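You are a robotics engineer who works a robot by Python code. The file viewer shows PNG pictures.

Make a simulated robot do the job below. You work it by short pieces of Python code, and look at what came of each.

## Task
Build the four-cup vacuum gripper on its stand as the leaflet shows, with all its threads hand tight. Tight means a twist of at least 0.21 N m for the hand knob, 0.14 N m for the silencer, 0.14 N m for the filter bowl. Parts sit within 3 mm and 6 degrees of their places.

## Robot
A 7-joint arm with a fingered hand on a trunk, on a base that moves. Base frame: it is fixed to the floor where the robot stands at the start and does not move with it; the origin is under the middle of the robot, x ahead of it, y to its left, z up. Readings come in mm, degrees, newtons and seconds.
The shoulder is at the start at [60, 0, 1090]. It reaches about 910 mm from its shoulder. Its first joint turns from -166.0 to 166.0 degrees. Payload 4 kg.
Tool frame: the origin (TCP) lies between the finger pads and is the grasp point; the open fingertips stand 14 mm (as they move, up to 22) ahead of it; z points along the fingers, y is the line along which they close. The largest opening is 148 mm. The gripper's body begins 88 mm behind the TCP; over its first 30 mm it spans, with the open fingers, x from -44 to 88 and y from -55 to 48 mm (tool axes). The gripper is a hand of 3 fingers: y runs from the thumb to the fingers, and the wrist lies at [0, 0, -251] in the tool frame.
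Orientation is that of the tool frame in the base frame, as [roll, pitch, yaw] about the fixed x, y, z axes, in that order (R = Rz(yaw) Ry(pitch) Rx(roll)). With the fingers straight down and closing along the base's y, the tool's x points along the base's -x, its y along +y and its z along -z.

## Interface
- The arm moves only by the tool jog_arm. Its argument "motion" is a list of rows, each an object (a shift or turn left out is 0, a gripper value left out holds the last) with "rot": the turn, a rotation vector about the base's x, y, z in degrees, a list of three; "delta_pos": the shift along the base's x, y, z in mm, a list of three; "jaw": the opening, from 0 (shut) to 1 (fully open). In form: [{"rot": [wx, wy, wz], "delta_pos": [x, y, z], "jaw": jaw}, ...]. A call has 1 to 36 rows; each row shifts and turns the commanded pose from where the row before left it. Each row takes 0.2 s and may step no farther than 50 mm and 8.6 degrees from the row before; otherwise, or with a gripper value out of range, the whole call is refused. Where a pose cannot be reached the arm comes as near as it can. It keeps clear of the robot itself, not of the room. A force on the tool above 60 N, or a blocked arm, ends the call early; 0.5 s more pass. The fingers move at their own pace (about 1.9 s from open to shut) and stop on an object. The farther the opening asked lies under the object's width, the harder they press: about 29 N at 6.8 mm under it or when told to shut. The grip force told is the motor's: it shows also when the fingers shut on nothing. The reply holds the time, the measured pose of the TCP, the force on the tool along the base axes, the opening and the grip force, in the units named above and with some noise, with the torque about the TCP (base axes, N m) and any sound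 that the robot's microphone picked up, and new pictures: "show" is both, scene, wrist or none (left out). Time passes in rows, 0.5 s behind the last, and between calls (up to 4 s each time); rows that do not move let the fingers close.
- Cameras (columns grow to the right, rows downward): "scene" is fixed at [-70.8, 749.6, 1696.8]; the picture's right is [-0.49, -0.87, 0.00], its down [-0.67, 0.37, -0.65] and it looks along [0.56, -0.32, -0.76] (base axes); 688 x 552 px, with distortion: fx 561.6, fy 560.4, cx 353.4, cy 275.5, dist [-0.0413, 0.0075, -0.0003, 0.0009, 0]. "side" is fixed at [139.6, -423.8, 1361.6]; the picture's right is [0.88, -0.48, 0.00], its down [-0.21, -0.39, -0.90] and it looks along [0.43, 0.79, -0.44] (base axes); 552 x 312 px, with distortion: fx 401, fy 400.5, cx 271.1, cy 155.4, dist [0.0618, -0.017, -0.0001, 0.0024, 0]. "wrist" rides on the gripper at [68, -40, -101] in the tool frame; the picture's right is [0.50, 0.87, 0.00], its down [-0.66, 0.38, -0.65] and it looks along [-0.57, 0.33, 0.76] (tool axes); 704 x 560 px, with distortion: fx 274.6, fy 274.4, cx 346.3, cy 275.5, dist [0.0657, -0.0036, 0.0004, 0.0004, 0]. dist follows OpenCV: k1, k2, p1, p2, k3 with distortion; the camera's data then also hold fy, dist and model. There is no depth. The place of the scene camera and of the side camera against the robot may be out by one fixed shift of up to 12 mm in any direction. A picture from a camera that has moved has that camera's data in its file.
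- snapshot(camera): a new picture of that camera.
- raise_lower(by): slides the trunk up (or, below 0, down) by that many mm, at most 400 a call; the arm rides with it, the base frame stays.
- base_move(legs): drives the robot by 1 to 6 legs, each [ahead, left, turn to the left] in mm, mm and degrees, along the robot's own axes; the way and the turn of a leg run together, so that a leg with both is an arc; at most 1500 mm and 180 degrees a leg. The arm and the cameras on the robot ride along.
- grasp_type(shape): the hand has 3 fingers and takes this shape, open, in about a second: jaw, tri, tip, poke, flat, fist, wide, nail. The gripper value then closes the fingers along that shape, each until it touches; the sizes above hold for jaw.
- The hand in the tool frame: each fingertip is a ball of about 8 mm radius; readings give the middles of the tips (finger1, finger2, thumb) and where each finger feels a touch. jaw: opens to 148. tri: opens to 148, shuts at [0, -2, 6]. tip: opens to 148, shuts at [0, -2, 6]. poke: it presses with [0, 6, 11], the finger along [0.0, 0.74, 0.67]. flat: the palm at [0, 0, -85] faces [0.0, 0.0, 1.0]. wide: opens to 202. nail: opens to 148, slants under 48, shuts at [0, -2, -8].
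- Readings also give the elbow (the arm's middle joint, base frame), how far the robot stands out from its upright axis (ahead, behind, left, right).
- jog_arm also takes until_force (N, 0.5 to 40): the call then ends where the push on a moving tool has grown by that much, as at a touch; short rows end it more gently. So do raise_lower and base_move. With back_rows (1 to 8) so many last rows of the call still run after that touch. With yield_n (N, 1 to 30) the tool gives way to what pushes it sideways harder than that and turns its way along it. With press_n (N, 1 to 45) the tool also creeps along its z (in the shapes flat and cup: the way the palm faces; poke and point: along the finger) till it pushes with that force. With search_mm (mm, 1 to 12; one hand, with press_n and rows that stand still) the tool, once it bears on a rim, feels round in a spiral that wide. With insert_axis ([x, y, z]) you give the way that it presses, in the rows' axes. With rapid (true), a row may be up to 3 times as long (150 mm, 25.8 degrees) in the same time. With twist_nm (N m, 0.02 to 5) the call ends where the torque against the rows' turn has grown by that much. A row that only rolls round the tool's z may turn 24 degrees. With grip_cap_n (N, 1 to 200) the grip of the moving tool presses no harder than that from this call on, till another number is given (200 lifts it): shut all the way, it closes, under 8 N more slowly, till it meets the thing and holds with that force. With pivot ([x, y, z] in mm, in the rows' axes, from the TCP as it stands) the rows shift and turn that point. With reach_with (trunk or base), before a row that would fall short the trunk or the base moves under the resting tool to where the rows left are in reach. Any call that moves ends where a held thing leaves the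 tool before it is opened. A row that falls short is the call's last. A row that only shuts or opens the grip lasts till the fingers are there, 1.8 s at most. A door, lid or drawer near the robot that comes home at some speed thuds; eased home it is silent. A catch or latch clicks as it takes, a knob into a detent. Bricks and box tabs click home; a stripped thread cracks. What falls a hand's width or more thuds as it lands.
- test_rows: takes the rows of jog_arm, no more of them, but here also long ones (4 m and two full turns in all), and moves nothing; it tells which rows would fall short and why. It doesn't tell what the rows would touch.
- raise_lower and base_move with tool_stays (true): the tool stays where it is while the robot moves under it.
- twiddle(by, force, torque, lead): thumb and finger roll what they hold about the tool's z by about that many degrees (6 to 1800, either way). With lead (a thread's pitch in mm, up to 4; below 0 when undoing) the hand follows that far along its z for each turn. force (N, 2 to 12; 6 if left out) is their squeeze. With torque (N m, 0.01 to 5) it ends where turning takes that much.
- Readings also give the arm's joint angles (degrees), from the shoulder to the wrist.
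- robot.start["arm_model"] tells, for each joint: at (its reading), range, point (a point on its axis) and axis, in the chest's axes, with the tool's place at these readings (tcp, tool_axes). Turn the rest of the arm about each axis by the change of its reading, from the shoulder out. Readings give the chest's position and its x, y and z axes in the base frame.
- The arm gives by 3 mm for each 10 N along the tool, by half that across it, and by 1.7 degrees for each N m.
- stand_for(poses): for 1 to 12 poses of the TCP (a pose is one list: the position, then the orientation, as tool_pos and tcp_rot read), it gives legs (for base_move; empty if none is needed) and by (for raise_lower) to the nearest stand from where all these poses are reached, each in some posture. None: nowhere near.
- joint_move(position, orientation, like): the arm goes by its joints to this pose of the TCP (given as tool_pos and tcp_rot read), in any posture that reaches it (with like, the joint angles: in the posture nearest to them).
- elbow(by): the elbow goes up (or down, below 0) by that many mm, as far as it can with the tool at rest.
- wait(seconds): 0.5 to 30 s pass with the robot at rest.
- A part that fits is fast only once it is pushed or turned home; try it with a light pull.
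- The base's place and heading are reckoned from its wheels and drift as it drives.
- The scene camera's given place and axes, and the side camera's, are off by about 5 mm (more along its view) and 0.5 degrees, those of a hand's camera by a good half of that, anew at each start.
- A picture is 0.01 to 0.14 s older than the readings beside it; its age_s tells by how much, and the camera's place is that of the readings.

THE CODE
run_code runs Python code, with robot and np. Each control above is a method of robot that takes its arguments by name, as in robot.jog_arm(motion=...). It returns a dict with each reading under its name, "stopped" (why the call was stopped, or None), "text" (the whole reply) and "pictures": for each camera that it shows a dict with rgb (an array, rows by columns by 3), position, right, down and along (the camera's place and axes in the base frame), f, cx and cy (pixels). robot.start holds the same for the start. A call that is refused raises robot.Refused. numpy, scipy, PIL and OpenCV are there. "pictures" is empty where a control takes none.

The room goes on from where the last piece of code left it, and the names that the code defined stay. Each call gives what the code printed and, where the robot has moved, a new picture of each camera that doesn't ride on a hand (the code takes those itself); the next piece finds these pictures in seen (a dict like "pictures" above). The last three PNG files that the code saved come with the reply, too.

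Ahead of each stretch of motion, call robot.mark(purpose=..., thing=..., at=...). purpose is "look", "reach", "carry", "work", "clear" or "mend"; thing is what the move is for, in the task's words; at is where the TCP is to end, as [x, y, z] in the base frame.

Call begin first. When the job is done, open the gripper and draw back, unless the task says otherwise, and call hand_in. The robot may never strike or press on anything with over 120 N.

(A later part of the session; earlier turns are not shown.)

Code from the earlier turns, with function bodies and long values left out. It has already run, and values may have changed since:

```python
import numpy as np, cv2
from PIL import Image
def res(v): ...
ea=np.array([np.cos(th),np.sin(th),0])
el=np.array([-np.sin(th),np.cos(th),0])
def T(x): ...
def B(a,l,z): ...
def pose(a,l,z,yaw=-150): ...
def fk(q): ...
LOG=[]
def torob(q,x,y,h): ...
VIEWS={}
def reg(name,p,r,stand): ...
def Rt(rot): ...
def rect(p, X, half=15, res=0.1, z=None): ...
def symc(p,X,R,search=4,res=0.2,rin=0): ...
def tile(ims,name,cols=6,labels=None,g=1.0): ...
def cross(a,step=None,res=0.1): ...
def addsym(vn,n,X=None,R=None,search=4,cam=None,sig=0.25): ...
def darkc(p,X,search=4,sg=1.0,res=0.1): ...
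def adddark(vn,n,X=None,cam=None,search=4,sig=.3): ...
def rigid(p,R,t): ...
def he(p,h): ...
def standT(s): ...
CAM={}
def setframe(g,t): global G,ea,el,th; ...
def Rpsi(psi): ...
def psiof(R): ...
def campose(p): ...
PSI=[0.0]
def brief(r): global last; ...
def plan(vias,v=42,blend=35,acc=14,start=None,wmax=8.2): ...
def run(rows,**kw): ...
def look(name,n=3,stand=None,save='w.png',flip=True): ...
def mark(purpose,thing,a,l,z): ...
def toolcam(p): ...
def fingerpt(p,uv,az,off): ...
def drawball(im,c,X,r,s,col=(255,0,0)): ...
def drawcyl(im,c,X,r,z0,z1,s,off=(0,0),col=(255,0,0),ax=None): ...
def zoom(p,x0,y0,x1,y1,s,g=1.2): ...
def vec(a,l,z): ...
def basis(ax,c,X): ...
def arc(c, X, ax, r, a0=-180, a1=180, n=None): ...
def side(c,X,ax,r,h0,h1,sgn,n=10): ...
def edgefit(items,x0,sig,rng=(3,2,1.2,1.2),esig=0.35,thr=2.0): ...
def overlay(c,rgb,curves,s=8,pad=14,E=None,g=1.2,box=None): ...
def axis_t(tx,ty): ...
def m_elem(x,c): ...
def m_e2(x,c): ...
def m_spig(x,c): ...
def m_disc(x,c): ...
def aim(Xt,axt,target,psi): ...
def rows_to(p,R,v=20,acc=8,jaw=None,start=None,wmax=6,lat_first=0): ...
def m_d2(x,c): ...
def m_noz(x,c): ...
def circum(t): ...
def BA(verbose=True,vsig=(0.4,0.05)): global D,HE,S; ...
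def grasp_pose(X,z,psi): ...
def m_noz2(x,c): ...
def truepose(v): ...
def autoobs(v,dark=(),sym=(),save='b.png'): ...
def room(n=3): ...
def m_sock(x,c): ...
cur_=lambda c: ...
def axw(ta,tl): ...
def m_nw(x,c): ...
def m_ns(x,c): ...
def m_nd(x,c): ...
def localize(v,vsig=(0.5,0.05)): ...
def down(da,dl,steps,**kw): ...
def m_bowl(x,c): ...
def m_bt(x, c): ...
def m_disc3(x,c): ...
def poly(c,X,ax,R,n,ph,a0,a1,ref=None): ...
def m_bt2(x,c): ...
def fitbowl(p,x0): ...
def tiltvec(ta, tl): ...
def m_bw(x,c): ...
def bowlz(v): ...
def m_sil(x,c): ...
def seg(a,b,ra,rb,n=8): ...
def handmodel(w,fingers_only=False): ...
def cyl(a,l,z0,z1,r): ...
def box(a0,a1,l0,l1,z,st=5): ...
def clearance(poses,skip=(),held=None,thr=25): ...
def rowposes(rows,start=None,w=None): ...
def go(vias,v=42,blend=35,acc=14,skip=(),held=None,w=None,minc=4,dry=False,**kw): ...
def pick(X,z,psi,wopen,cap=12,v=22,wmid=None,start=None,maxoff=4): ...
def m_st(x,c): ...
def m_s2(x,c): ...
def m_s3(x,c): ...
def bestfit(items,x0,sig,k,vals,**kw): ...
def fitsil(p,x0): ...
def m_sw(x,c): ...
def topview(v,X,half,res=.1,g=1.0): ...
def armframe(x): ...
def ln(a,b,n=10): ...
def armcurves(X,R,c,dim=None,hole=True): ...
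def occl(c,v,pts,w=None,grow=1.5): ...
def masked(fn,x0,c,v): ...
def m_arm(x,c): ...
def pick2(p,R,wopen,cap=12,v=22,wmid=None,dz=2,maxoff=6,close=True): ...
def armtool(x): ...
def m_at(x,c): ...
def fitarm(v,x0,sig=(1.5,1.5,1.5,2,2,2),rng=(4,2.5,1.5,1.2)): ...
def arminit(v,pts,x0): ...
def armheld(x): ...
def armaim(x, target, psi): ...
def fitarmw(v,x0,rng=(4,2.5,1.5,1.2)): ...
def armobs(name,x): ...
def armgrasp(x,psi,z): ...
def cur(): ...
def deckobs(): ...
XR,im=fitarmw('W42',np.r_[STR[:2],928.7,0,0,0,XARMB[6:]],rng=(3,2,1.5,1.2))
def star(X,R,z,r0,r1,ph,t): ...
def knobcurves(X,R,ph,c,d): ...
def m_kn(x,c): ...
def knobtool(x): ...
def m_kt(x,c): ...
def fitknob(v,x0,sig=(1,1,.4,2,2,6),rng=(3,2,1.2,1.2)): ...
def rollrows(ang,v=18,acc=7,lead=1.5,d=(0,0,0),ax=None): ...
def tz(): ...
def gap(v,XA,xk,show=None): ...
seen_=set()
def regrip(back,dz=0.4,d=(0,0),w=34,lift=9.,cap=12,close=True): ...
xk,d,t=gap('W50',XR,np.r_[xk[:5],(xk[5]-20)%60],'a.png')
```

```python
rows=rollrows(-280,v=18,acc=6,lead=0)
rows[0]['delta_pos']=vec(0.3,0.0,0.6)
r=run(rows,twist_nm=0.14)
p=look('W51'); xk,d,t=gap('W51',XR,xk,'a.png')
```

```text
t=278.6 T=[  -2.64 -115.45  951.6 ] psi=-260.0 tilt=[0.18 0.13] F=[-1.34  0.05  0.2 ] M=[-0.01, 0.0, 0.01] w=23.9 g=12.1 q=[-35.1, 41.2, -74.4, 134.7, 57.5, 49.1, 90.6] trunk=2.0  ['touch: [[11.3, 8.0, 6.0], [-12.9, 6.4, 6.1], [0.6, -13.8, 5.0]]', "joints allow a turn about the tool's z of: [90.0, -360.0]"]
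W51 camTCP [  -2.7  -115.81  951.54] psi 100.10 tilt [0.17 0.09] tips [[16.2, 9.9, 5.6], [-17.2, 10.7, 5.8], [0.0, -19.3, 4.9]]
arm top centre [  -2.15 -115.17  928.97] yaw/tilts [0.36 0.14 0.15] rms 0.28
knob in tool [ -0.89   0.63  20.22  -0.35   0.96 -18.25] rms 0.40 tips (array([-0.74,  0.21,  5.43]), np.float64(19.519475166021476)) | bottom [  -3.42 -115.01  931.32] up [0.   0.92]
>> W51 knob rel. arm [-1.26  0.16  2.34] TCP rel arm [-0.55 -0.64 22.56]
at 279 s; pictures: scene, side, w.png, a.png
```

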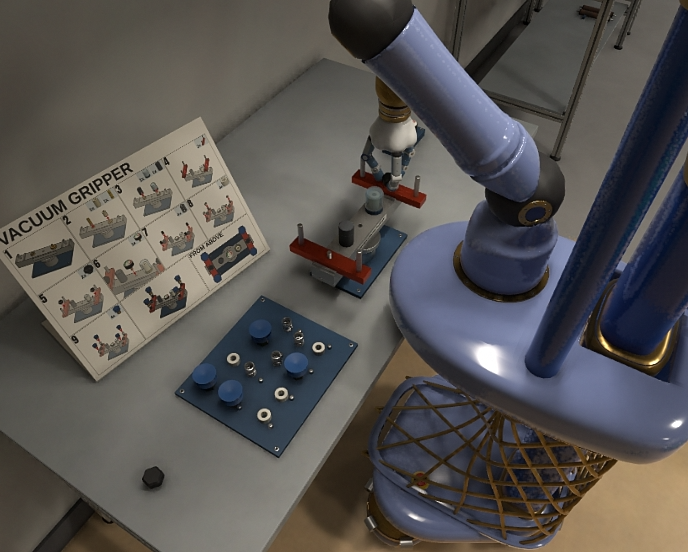

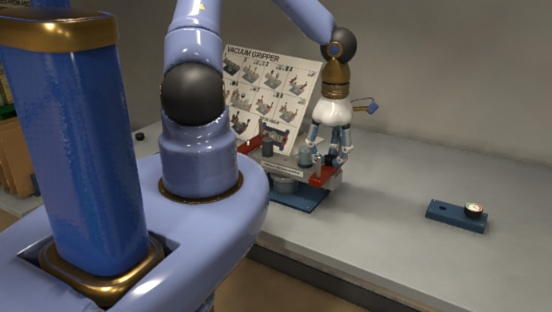

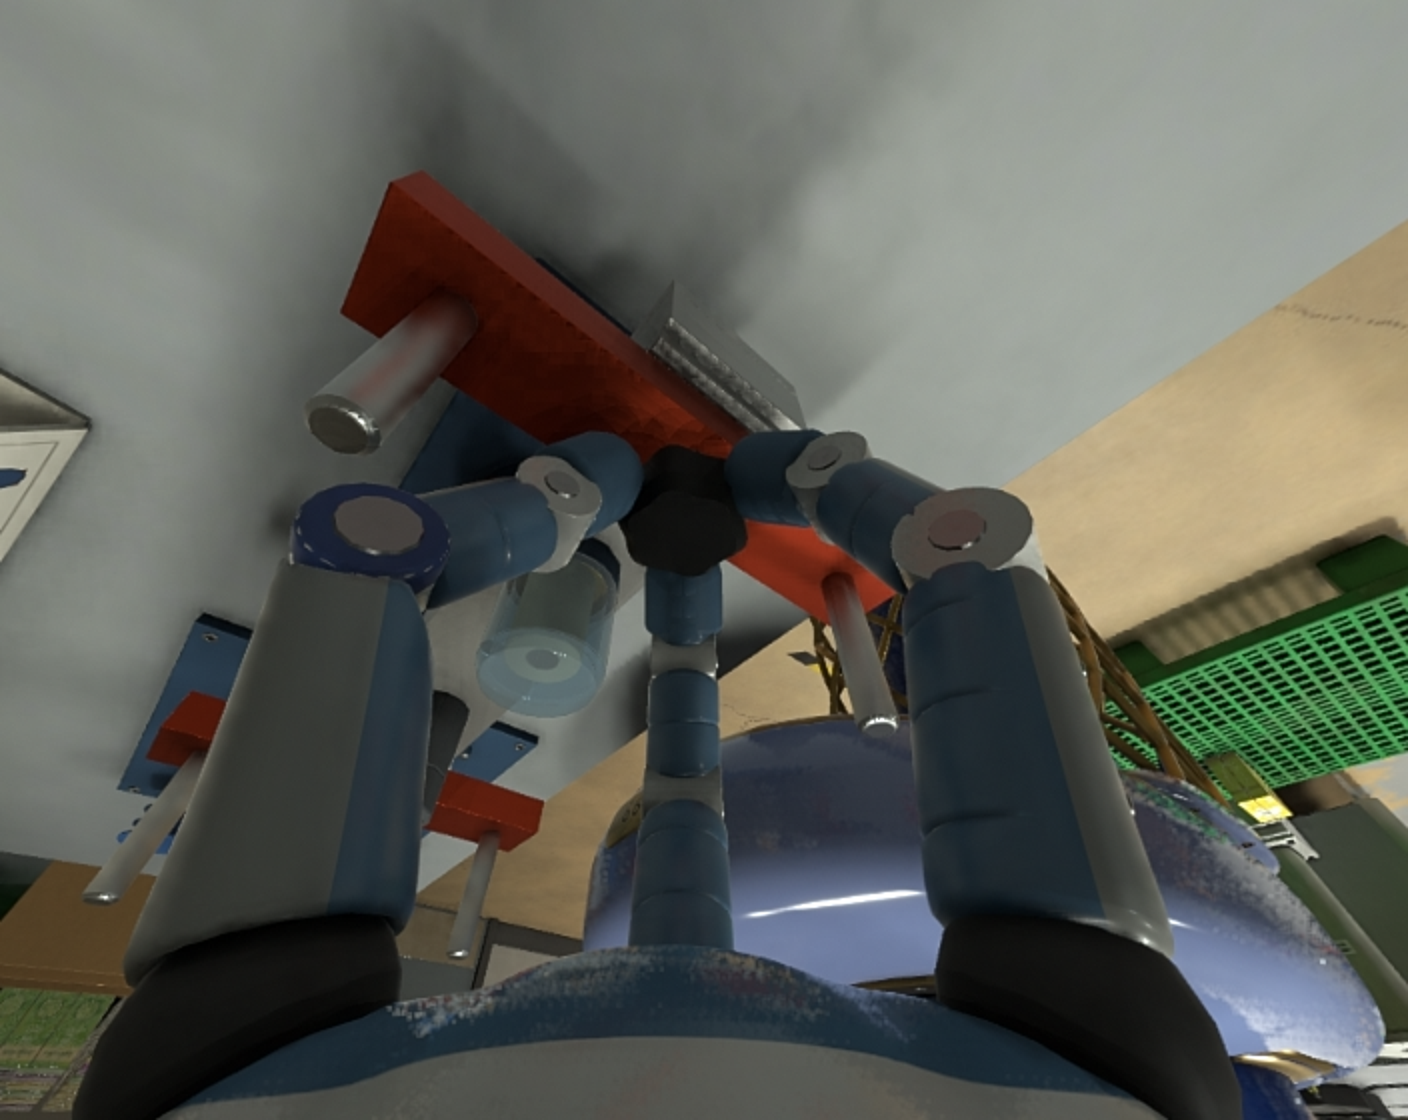

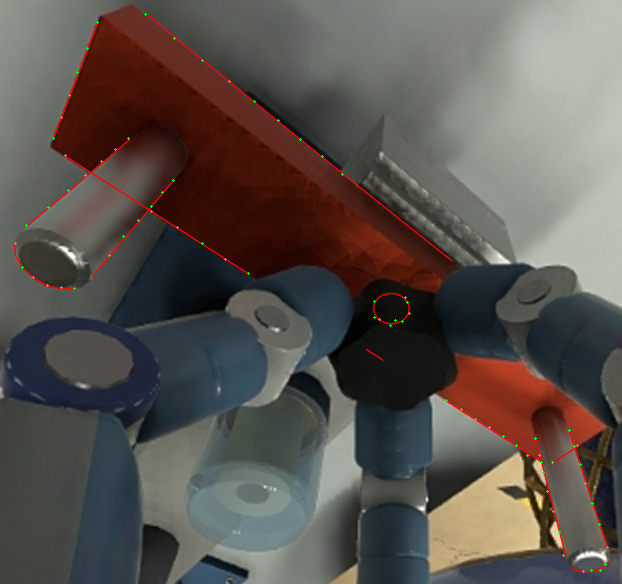

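```python
r=regrip(280,dz=1.3)
p=look('W52'); xk,d,t=gap('W52',XR,np.r_[xk[:5],(xk[5]-40)%60])
rows=rollrows(-280,v=18,acc=6,lead=0)
r=run(rows,twist_nm=0.14)
p=look('W53'); xk,d,t=gap('W53',XR,xk,'a.png')
```

```text
t=284.5 T=[  -0.99 -115.56  953.3 ] psi=20.0 tilt=[-0.18 -0.38] F=[ 0.43 -0.46  0.2 ] M=[-0.01, -0.01, -0.01] w=29.4 g=11.9 q=[13.5, 16.4, -14.4, 134.3, 7.4, 30.1, -143.0] trunk=2.0  ['mean force: [0.13, 0.0, 0.14]', 'touch: [[13.8, 8.1, 6.1], [-11.6, 9.0, 4.9], [1.1, -15.0, 4.2]]', "joints allow a turn about the tool's z of: [360.0, -100.0]"]
W52 camTCP [  -0.98 -115.4   953.22] psi 20.07 tilt [-0.18 -0.4 ] tips [[18.6, 11.3, 5.0], [-17.9, 9.4, 4.6], [0.1, -19.7, 5.2]]
arm top centre [  -0.86 -114.68  928.75] yaw/tilts [ 0.29 -0.02 -0.03] rms 0.24
knob in tool [ 0.44  0.45 20.17  0.34 -0.81  1.32] rms 0.28 tips (array([0.84, 0.88, 4.93]), np.float64(20.59009425501884)) | bottom [  -1.61 -115.27  933.05] up [-0.7   0.44]
>> W52 knob rel. arm [-0.74 -0.6   4.3 ] TCP rel arm [-0.11 -0.72 24.48]
t=288.4 T=[  -0.05 -114.47  954.2 ] psi=-260.0 tilt=[ 0.31 -0.05] F=[-2.87 -0.03 -1.2 ] M=[-0.03, 0.04, 0.05] w=27.3 g=11.8 q=[-36.2, 42.8, -76.1, 134.7, 58.7, 50.7, 89.9] trunk=2.0  ['touch: [[13.1, 7.1, 4.2], [-12.4, 6.9, 5.2], [-1.6, -12.7, 5.7]]', "joints allow a turn about the tool's z of: [90.0, -360.0]"]
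W53 camTCP [  -0.91 -116.3   952.95] psi 99.98 tilt [ 0.31 -0.07] tips [[17.5, 10.3, 3.6], [-17.5, 8.9, 5.7], [-0.3, -17.8, 5.6]]
arm top centre [  -0.94 -116.03  927.69] yaw/tilts [0.33 0.19 0.07] rms 0.26
knob in tool [-0.4   1.27 22.86 -0.61  0.21 22.33] rms 0.36 tips (array([0.32, 1.49, 4.97]), np.float64(19.30235097693681)) | bottom [  -2.1  -116.15  930.09] up [0.25 0.39]
>> W53 knob rel. arm [-1.16 -0.12  2.4 ] TCP rel arm [ 0.03 -0.27 25.26]
at 288 s; pictures: scene, side, w.png, a.png
```

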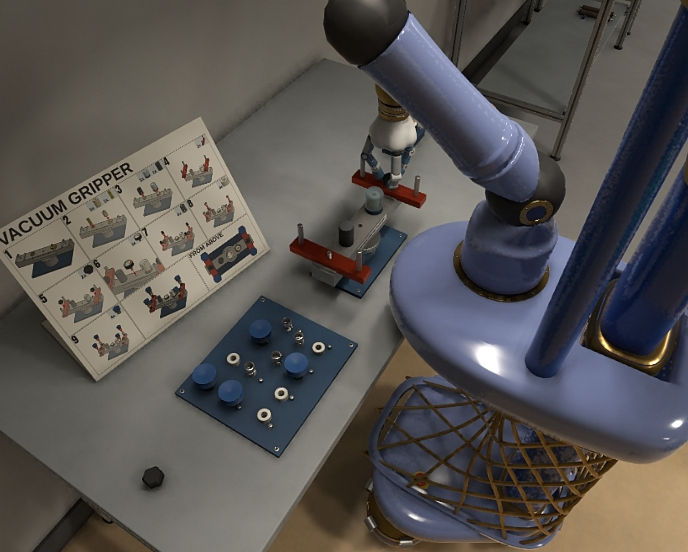

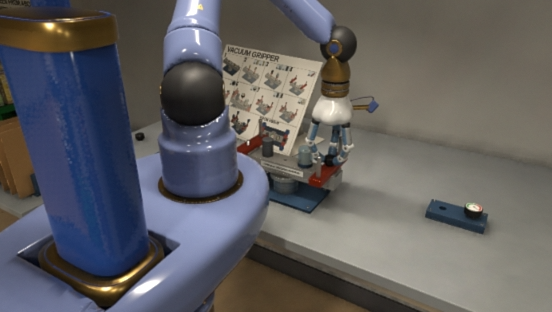

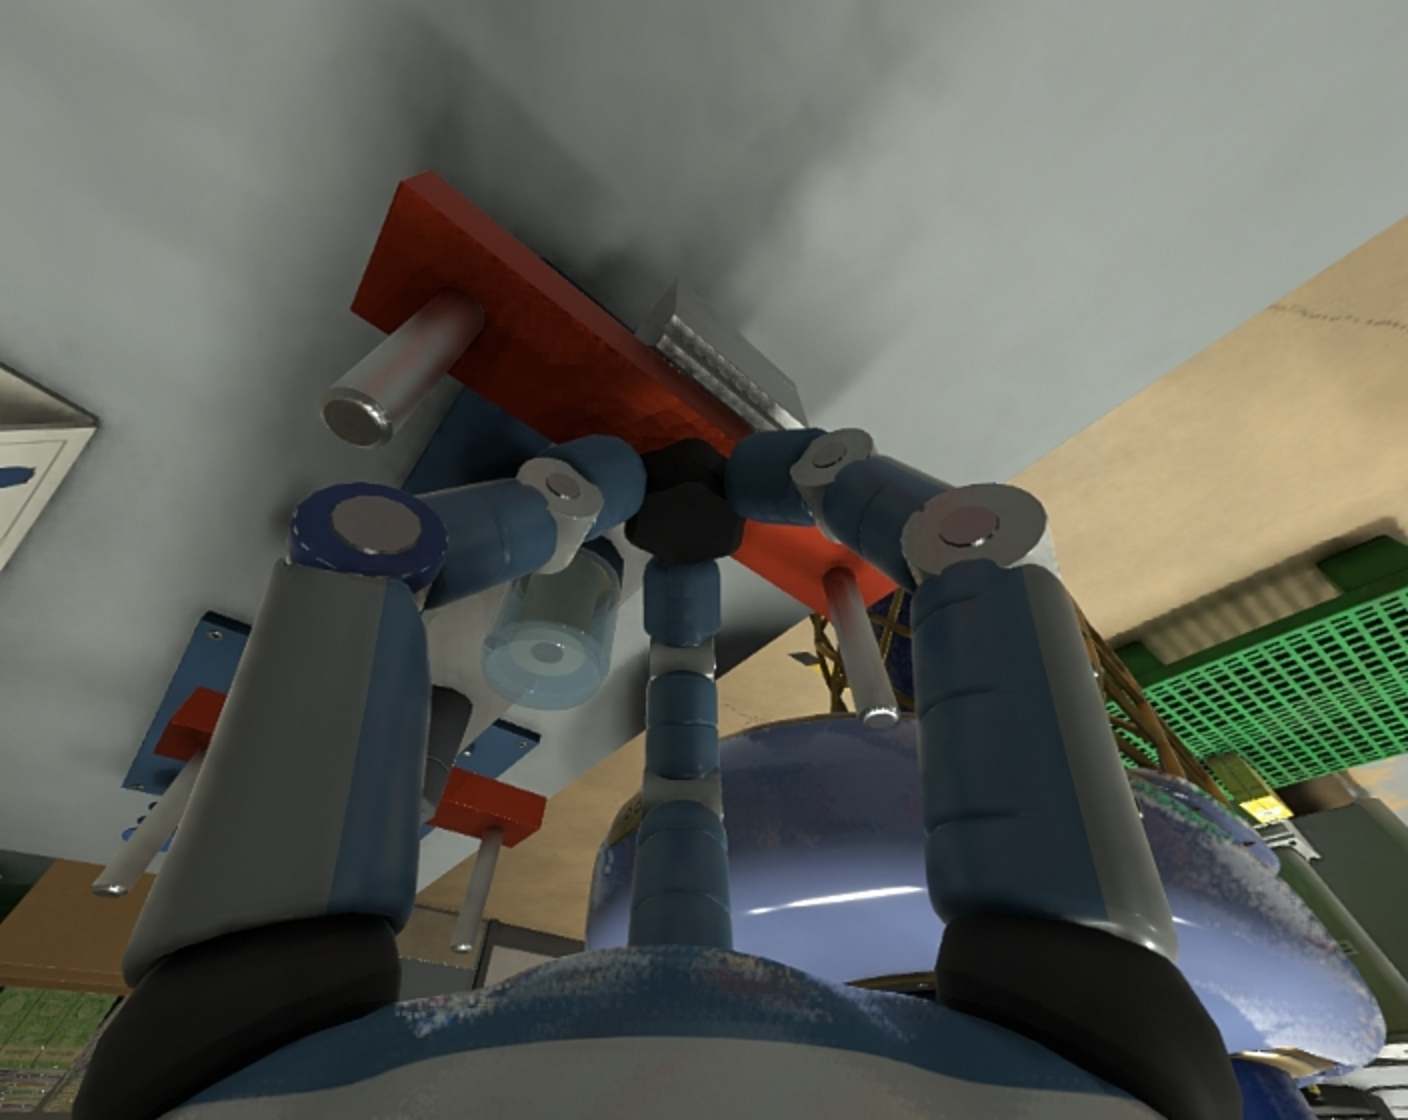

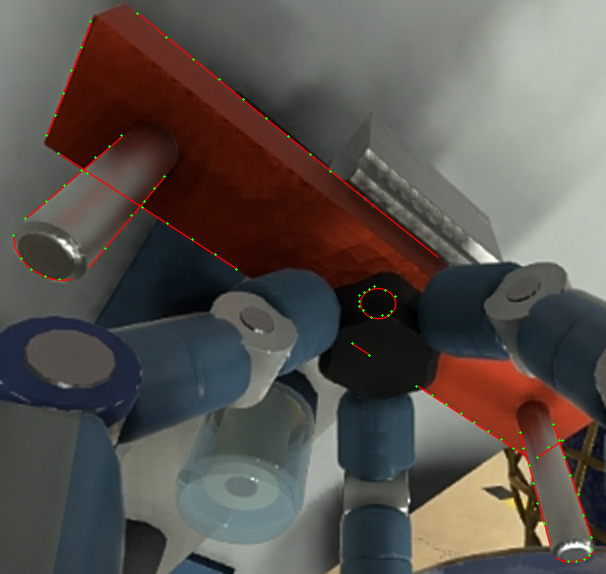

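```python
def gap2(v,XA,ph0=None,z0=2.,show=False):
    c=CAM[v]; 
    def m_arm2(x,c):
        o,R=armframe(x); out=[]
        for q in m_arm(x,c):
            L=(q-o)@R
            if np.abs(L[:,:2]).max()<7: continue
            out.append(q)
        return out
    f=masked(m_arm2,XA,c,v); xa=edgefit([(c,VIEWS[v]['rgb'],f)],XA,[1,1,1.5,1,2,2]+[.01]*7,rng=(4,2.5,1.5,1.2)); o,Ra=armframe(xa)
    tp,R=truepose(v); tc=toolcam(VIEWS[v]); ot=R.T@(o-tp)
    def m(y,c): 
        X=ot+np.array([y[2],y[3],-y[0]]); return m_kt(np.r_[X,0,0,y[1]],c)
    best=None
    for ph in ([ph0] if ph0 is not None else range(0,60,12)):
        y=edgefit([(tc,VIEWS[v]['rgb']*2,m)],[z0,ph,0,0],[3,10,.25,.25],rng=(3,2,1.2,1.2),thr=1.5); sc=edgefit.rms/ (edgefit.M[0][2].mean()+1e-6)**2
        if best is None or sc<best[0]: best=(sc,y,edgefit.rms,edgefit.M[0])
    y=best[1]; d=tp-o
    print(v,'gap %.2f phase %.1f'%(y[0],y[1]%60),'lat',y[2:],'rms %.2f'%best[2],'TCP rel arm',np.array([d@ea,d@el,d[2]]),'arm',T(o),xa[3:6])
    return y,overlay(tc,VIEWS[v]['rgb']*2,m(y,tc),4,pad=10,E=best[3],g=1.3)
ims=[gap2(v,XR)[1] for v in ['W48','W49','W50','W51','W52','W53']]
tile(ims,'a.png',3)
```

```text
W48 gap 3.85 phase 24.4 lat [-0.22  0.03] rms 0.40 TCP rel arm [-0.95  0.02 24.31] arm [  -0.96 -115.52  928.78] [ 0.49  0.7  -0.27]
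W49 gap 3.40 phase 26.3 lat [-0.61  1.14] rms 0.40 TCP rel arm [-1.02 -0.7  23.56] arm [  -1.65 -114.37  927.32] [0.27 0.16 0.1 ]
W50 gap 3.04 phase 44.8 lat [-0.05  0.5 ] rms 0.37 TCP rel arm [-0.88 -0.22 22.79] arm [  -0.83 -115.47  926.56] [0.35 0.03 0.05]
W51 gap 2.20 phase 41.5 lat [-0.83  1.18] rms 0.39 TCP rel arm [-0.57 -0.65 22.64] arm [  -2.13 -115.16  928.9 ] [0.42 0.09 0.19]
W52 gap 1.88 phase 1.6 lat [-0.    0.59] rms 0.41 TCP rel arm [-0.1  -0.72 24.52] arm [  -0.88 -114.68  928.7 ] [ 0.28 -0.05 -0.03]
W53 gap 1.62 phase 22.5 lat [-0.53  1.16] rms 0.33 TCP rel arm [ 0.04 -0.27 25.24] arm [  -0.95 -116.02  927.71] [0.31 0.22 0.07]
at 288 s; pictures: a.png
```

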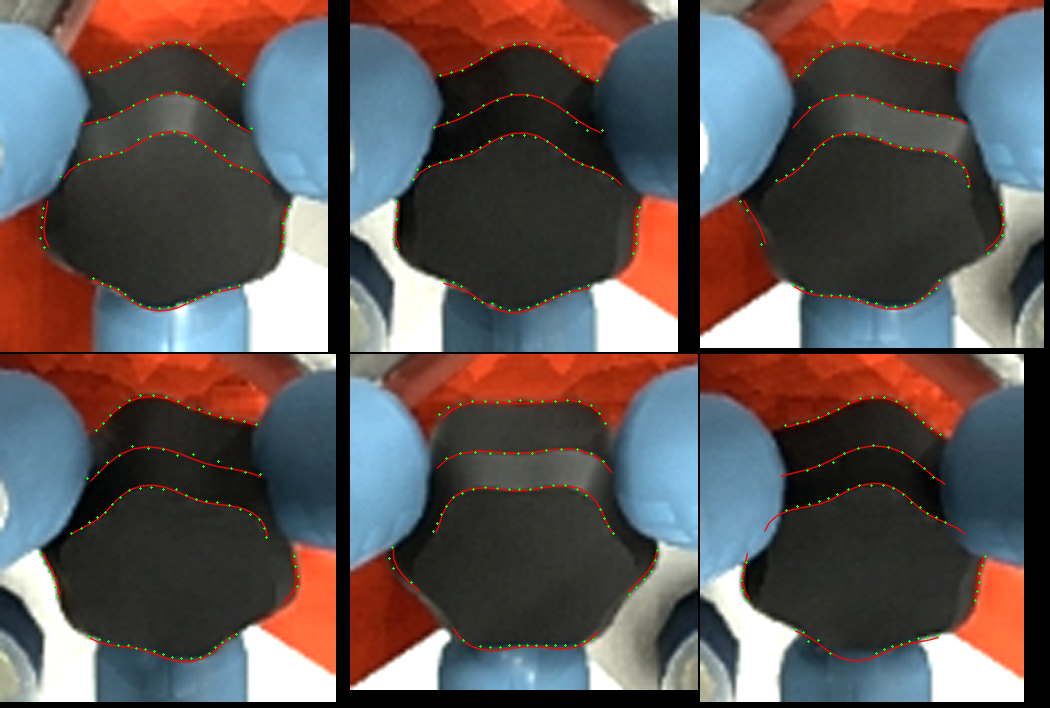

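```python
r=regrip(285,dz=-1.2,d=(-0.5,0.2),w=33.5,cap=15)
p=look('W54'); y,im=gap2('W54',XR,37,1.3)
```

```text
t=294.0 T=[  -1.48 -114.38  951.2 ] psi=24.9 tilt=[-0.28 -0.35] F=[ 1.01 -1.69  0.7 ] M=[-0.04, -0.01, 0.04] w=23.3 g=15.8 q=[12.1, 16.4, -15.7, 134.7, 7.9, 29.6, -148.2] trunk=2.0  ['mean force: [0.56, -0.12, 0.42]', 'touch: [[11.1, 6.7, 4.8], [-11.8, 6.0, 5.2], [1.6, -14.0, 6.1]]', "joints allow a turn about the tool's z of: [360.0, -90.0]"]
W54 camTCP [  -2.1  -115.07  952.26] psi 24.93 tilt [-0.15 -0.46] tips [[16.0, 8.6, 4.5], [-15.9, 9.4, 5.2], [0.2, -18.6, 6.2]]
W54 gap 1.40 phase 36.6 lat [0.17 0.47] rms 0.37 TCP rel arm [-1.39 -0.   22.92] arm [  -0.71 -115.07  929.34] [ 0.33  0.   -0.06]
at 294 s; pictures: scene, side, w.png
```

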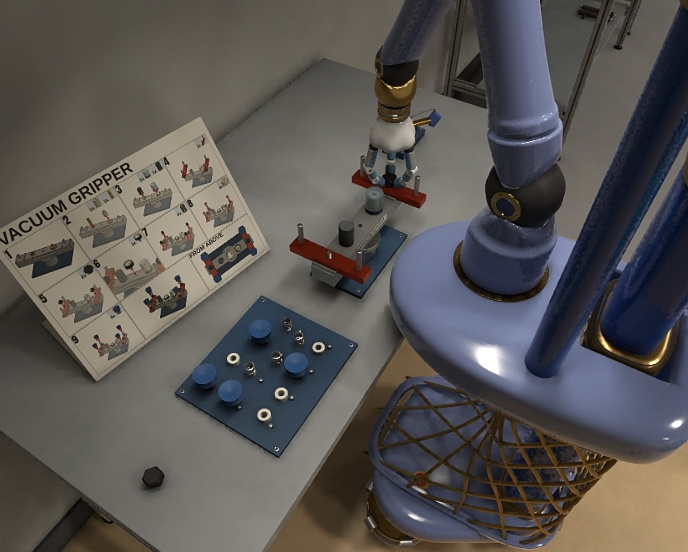

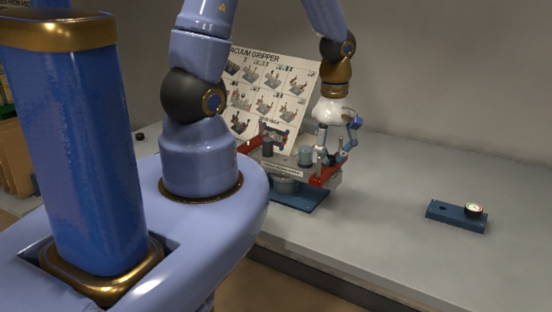

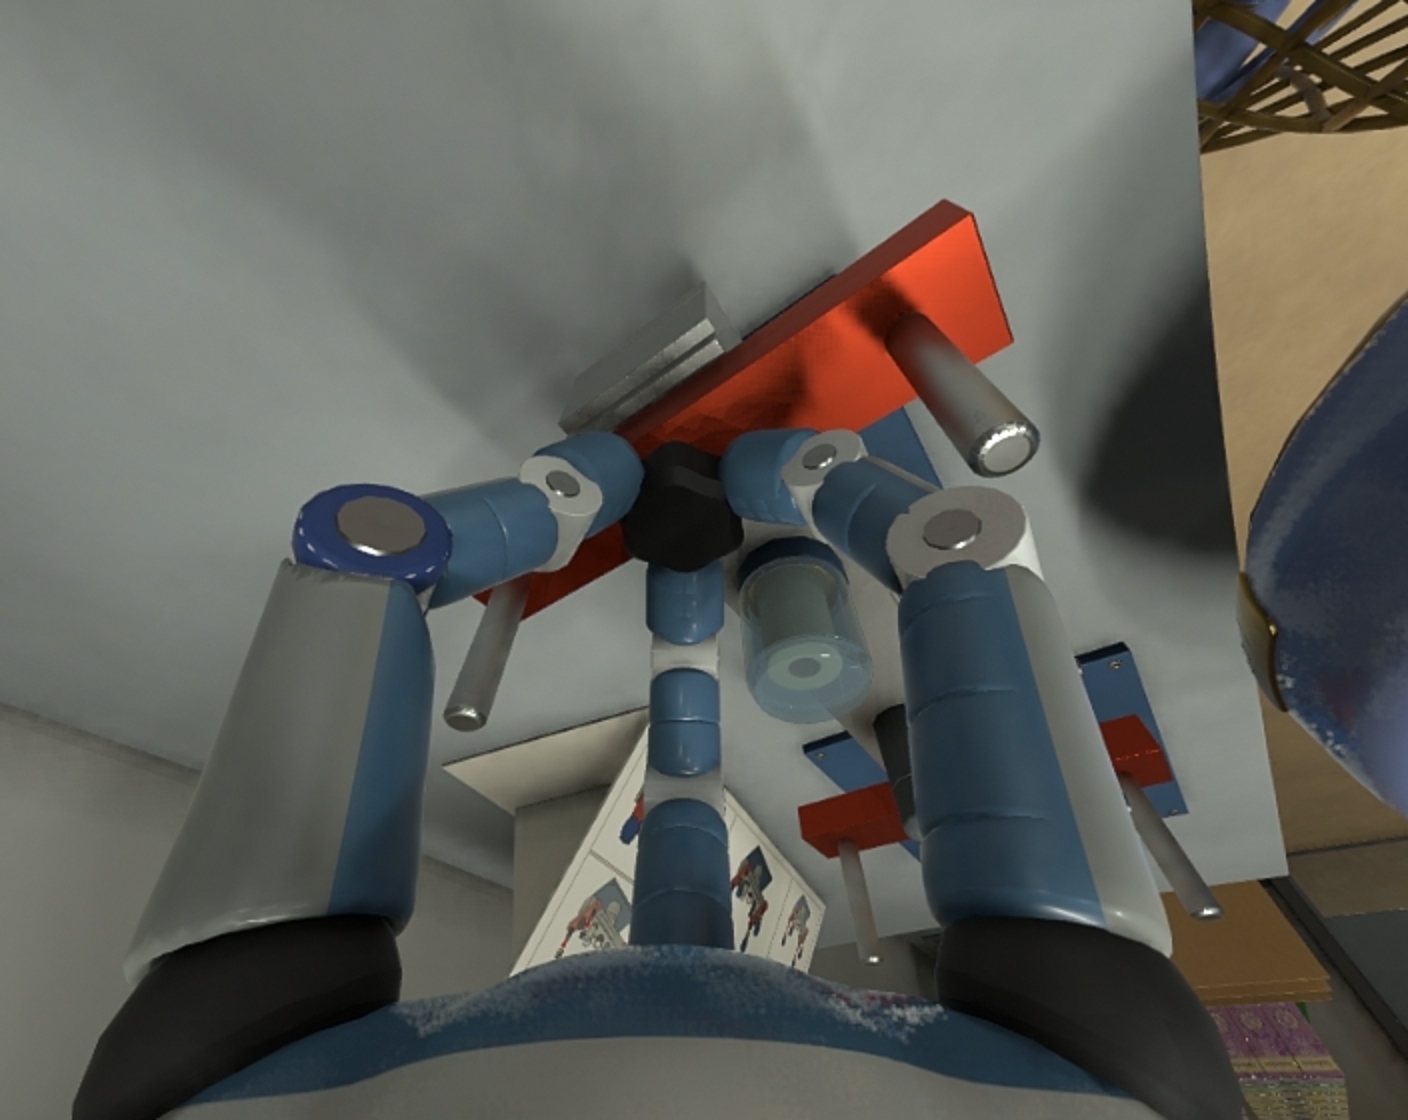

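```python
rows=rollrows(-285,v=14,acc=6,lead=0.7)
r=run(rows,twist_nm=0.16)
p=look('W55'); y,im=gap2('W55',XR,None,0.5); Image.fromarray(im).save('a.png')
```

```text
t=299.0 T=[  -1.26 -114.61  951.2 ] psi=-260.2 tilt=[ 0.43 -0.13] F=[-0.34 -1.87 -0.5 ] M=[-0.01, -0.01, 0.03] w=21.9 g=15.2 q=[-36.7, 45.3, -77.4, 135.0, 61.3, 52.6, 87.8] trunk=2.0  ['touch: [[11.7, 7.1, 6.3], [-12.3, 7.6, 5.4], [1.4, -12.9, 5.9]]', "joints allow a turn about the tool's z of: [90.0, -360.0]"]
W55 camTCP [  -0.94 -115.42  952.43] psi 99.70 tilt [ 0.42 -0.  ] tips [[16.0, 9.0, 5.8], [-15.5, 10.1, 5.4], [0.2, -18.6, 6.2]]
W55 gap 0.08 phase 36.2 lat [-0.85  1.17] rms 0.35 TCP rel arm [-0.69 -0.31 22.85] arm [  -0.26 -115.11  929.58] [ 0.14  0.18 -0.02]
at 299 s; pictures: scene, side, w.png, a.png
```

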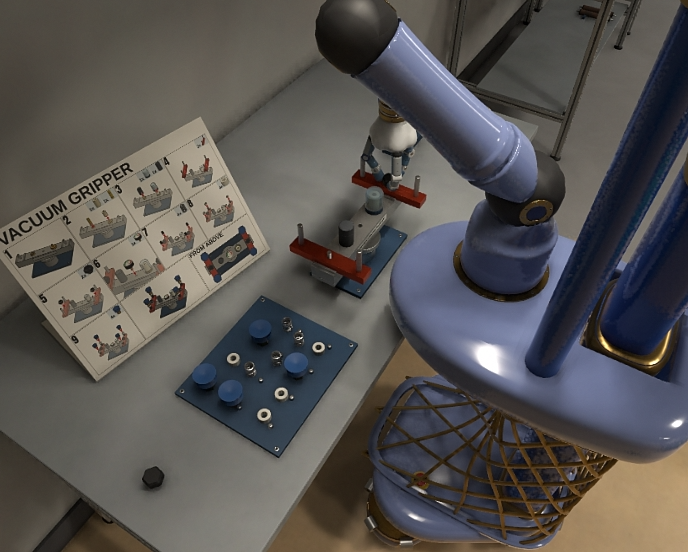

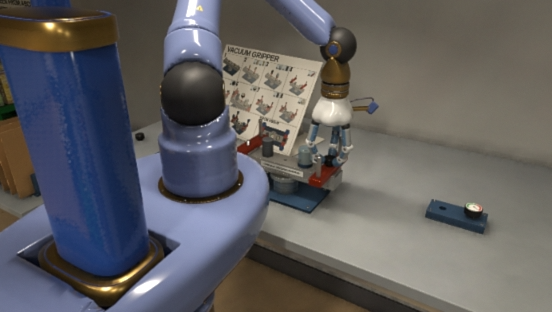

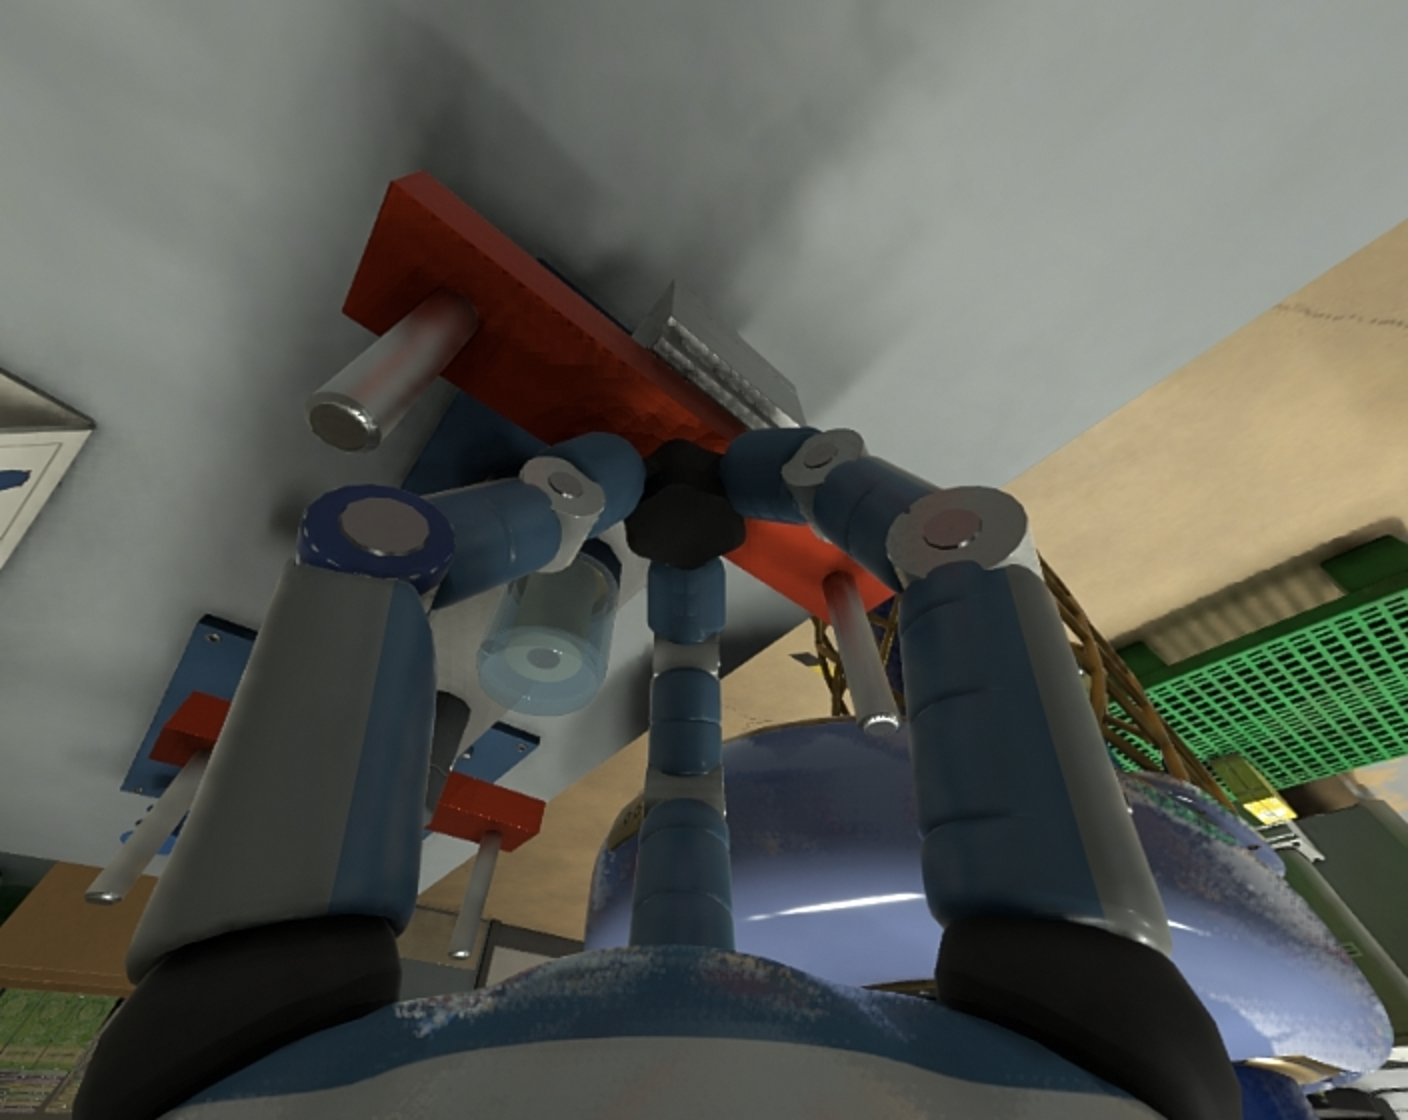

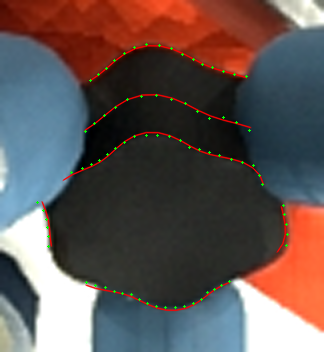

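```python
rows=rollrows(-80,v=5,acc=3,lead=0.5)
r=run(rows,twist_nm=0.28)
print(r['text'])
p=look('W56'); y,im=gap2('W56',XR,None,0.); Image.fromarray(im).save('a.png')
```

```text
t=302.8 T=[  -1.32 -114.92  951.  ] psi=-339.8 tilt=[-0.08 -0.35] F=[-0.23  3.54 -0.1 ] M=[-0.02, 0.0, 0.02] w=21.9 g=14.9 q=[-39.4, 59.2, -85.5, 134.6, 69.6, 65.6, 161.2] trunk=2.0  ['touch: [[11.5, 7.3, 6.1], [-12.5, 5.6, 5.2], [-0.3, -13.9, 6.3]]', "joints allow a turn about the tool's z of: [10.0, -360.0]"]
time_s: 302.8
tool_pos: [670.3, 228.8, 951.0]
tcp_rot: [-179.7, -0.2, -131.1]
ft_force: [-1.9, 3.0, -0.1]
wrist_torque: [-0.02, 0.0, 0.02]
width: 21.9
grasp_force: 14.9
shape: tip
fingertips: [[16.2, 10.3, 6.3], [-16.6, 8.8, 6.4], [0.2, -18.6, 6.2]]
touch: [[11.5, 7.3, 6.1], [-12.5, 5.6, 5.2], [-0.3, -13.9, 6.3]]
joint angles: [-39.4, 59.2, -85.5, 134.6, 69.6, 65.6, 161.2]
elbow: [485.6, 471.2, 1324.0]
joints allow a turn about the tool's z of: [10.0, -360.0]
trunk travel left (down, up): [-588.0, 2.0]
robot x, y, heading: [300.6, 180.9, 29.7]
stands out: [406.0, 330.0, 339.0, 319.0]
chest position: [300.4, 184.9, 1153.0]
chest axes: [[0.8692, 0.4944, -0.0003], [-0.4944, 0.8692, -0.0003], [0.0001, 0.0004, 1.0]]
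W56 camTCP [  -1.82 -116.24  952.33] psi 20.15 tilt [-0.03 -0.33] tips [[16.2, 10.3, 6.3], [-16.6, 8.8, 6.4], [0.2, -18.6, 6.2]]
W56 gap -0.12 phase 34.8 lat [-0.07  0.45] rms 0.37 TCP rel arm [-1.25 -0.56 22.79] arm [  -0.58 -115.68  929.54] [ 0.22  0.06 -0.08]
at 303 s; pictures: scene, side, w.png, a.png
```

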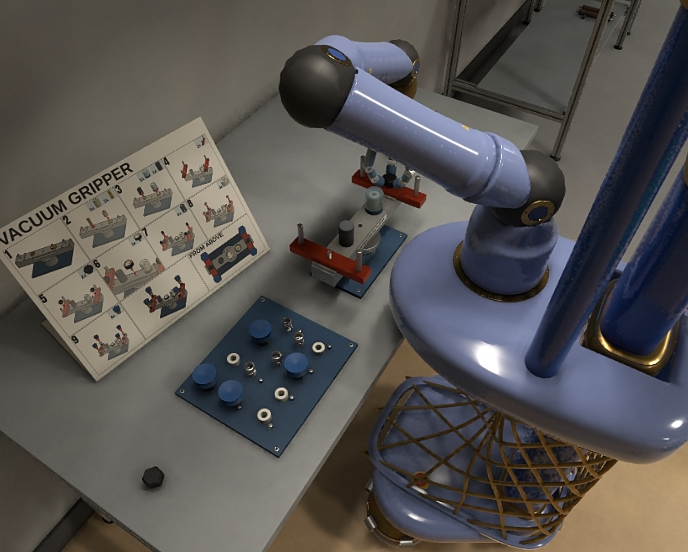

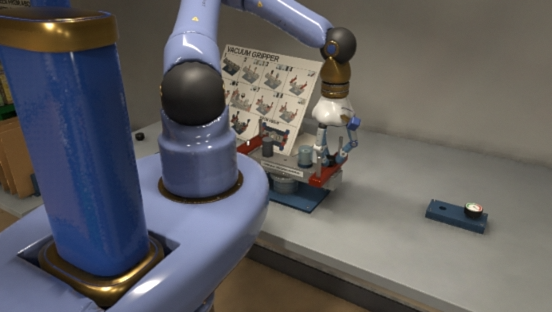

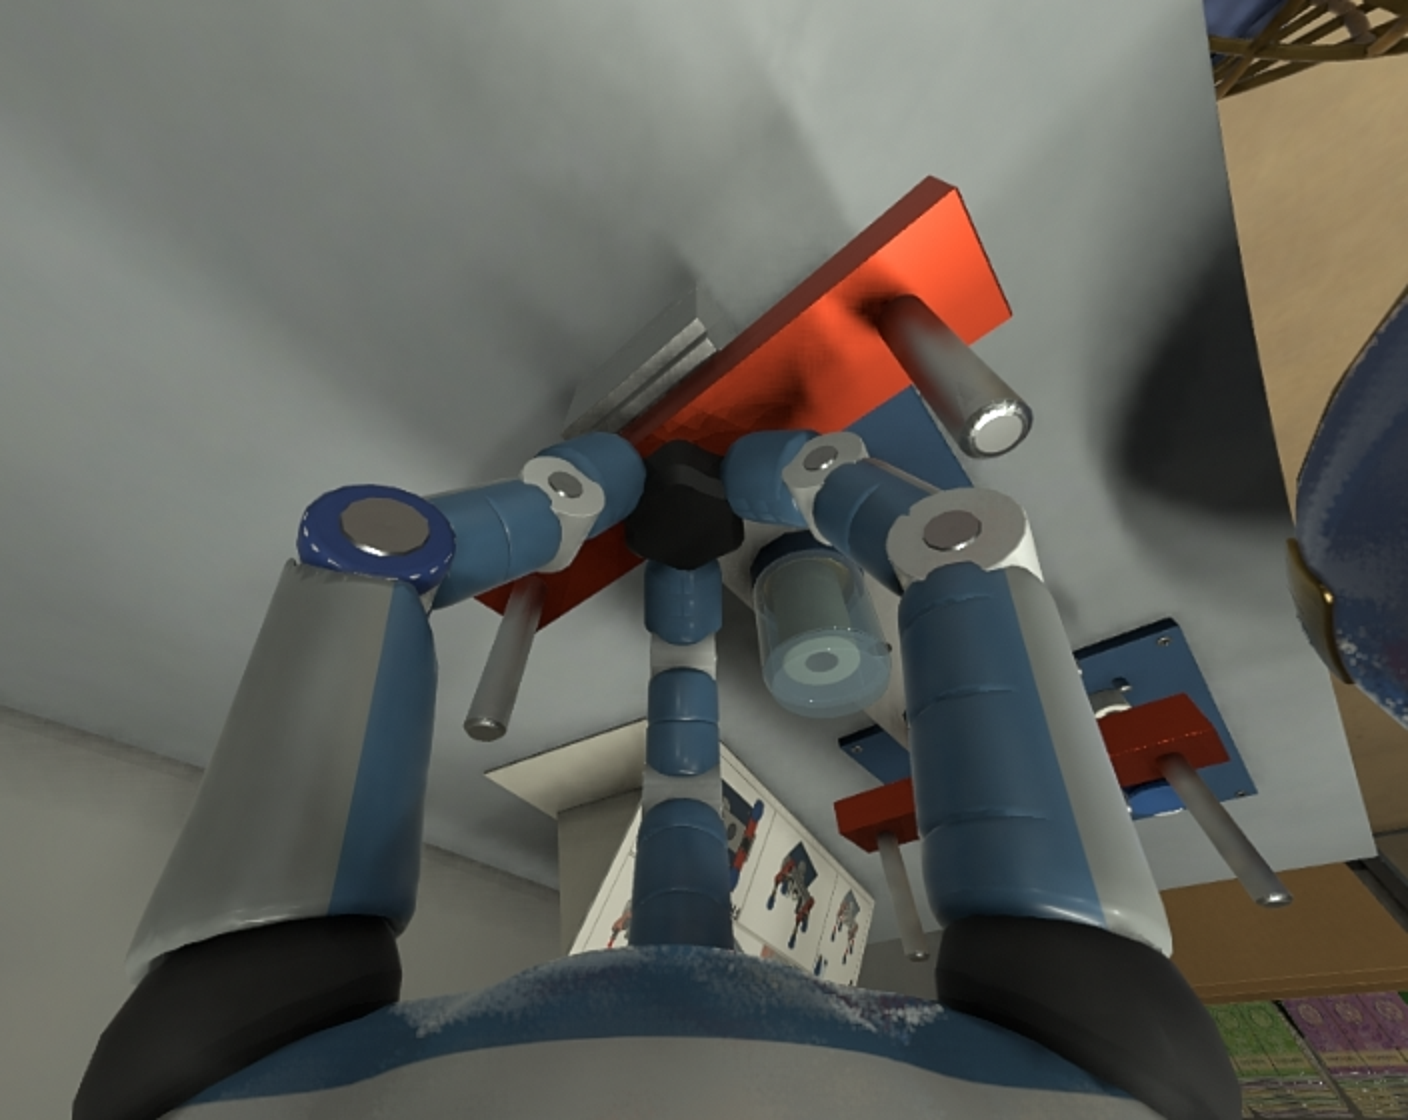

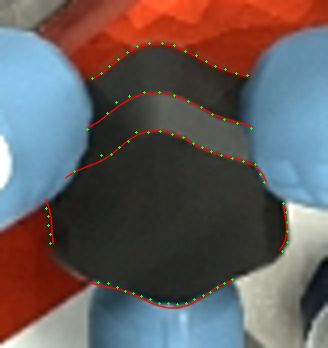

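```python
r=regrip(240,dz=-0.3,d=(0.3,0.5),w=33,cap=15)
p=look('W57',save=None); y,im=gap2('W57',XR,35,0.)
```

```text
t=307.7 T=[   0.85 -113.03  952.5 ] psi=-100.1 tilt=[-0.  0.] F=[-0.11  0.63  0.7 ] M=[0.03, 0.03, 0.01] w=27.0 g=3.1 q=[-13.3, 21.4, -44.3, 134.4, 27.8, 33.2, -41.7] trunk=2.0  ['mean force: [-0.25, -0.09, -0.08]', 'touch: [[9.6, 5.4, 5.7], -, -]', "joints allow a turn about the tool's z of: [250.0, -220.0]"]
W57 camTCP [  -1.   -113.6   952.81] psi -100.19 tilt [-0.15  0.02] tips [[14.6, 8.8, 7.0], [-19.8, 10.0, 6.4], [-0.1, -22.9, 6.4]]
W57 gap -0.29 phase 34.8 lat [-1.37 -0.22] rms 0.36 TCP rel arm [ 0.72  2.57 24.52] arm [  -1.72 -116.17  928.29] [ 0.19 -0.2   0.19]
at 308 s; pictures: scene, side
```

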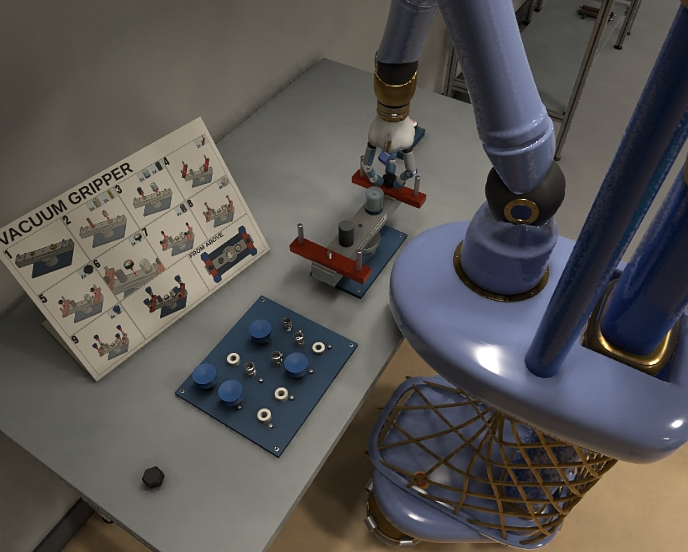

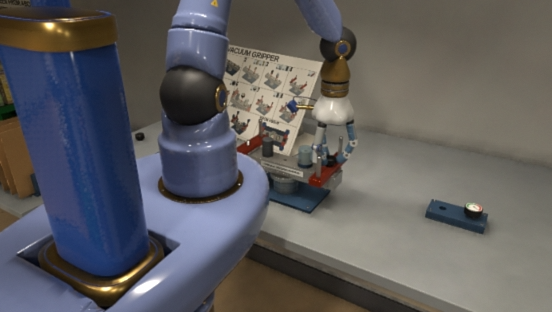

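```python
r=run([{'delta_pos':vec(-1.0,-2.2,-1.3),'jaw':0.0},{},{},{}],grip_cap_n=15)
p=look('W58',save='w.png'); y,im=gap2('W58',XR,35,0.)
```

```text
t=308.9 T=[  -0.99 -115.56  951.6 ] psi=-100.1 tilt=[0.02 0.1 ] F=[2.86 4.82 1.1 ] M=[0.04, 0.02, -0.02] w=25.6 g=14.6 q=[-12.5, 21.6, -43.9, 134.4, 28.1, 33.1, -42.5] trunk=2.0  ['mean force: [-0.47, 5.39, 1.3]', 'touch: [[11.3, 6.2, 4.7], [-11.3, 5.9, 5.4], [0.8, -13.7, 4.5]]', "joints allow a turn about the tool's z of: [250.0, -220.0]"]
W58 camTCP [  -1.9  -114.    950.95] psi -100.12 tilt [-0.12  0.15] tips [[14.7, 8.4, 5.2], [-15.4, 9.5, 4.9], [0.1, -19.3, 4.2]]
W58 gap 0.46 phase 34.2 lat [-0.84 -0.21] rms 0.39 TCP rel arm [ 0.13  1.38 23.85] arm [  -2.03 -115.38  927.1 ] [ 0.19 -0.04  0.28]
at 309 s; pictures: scene, side, w.png
```

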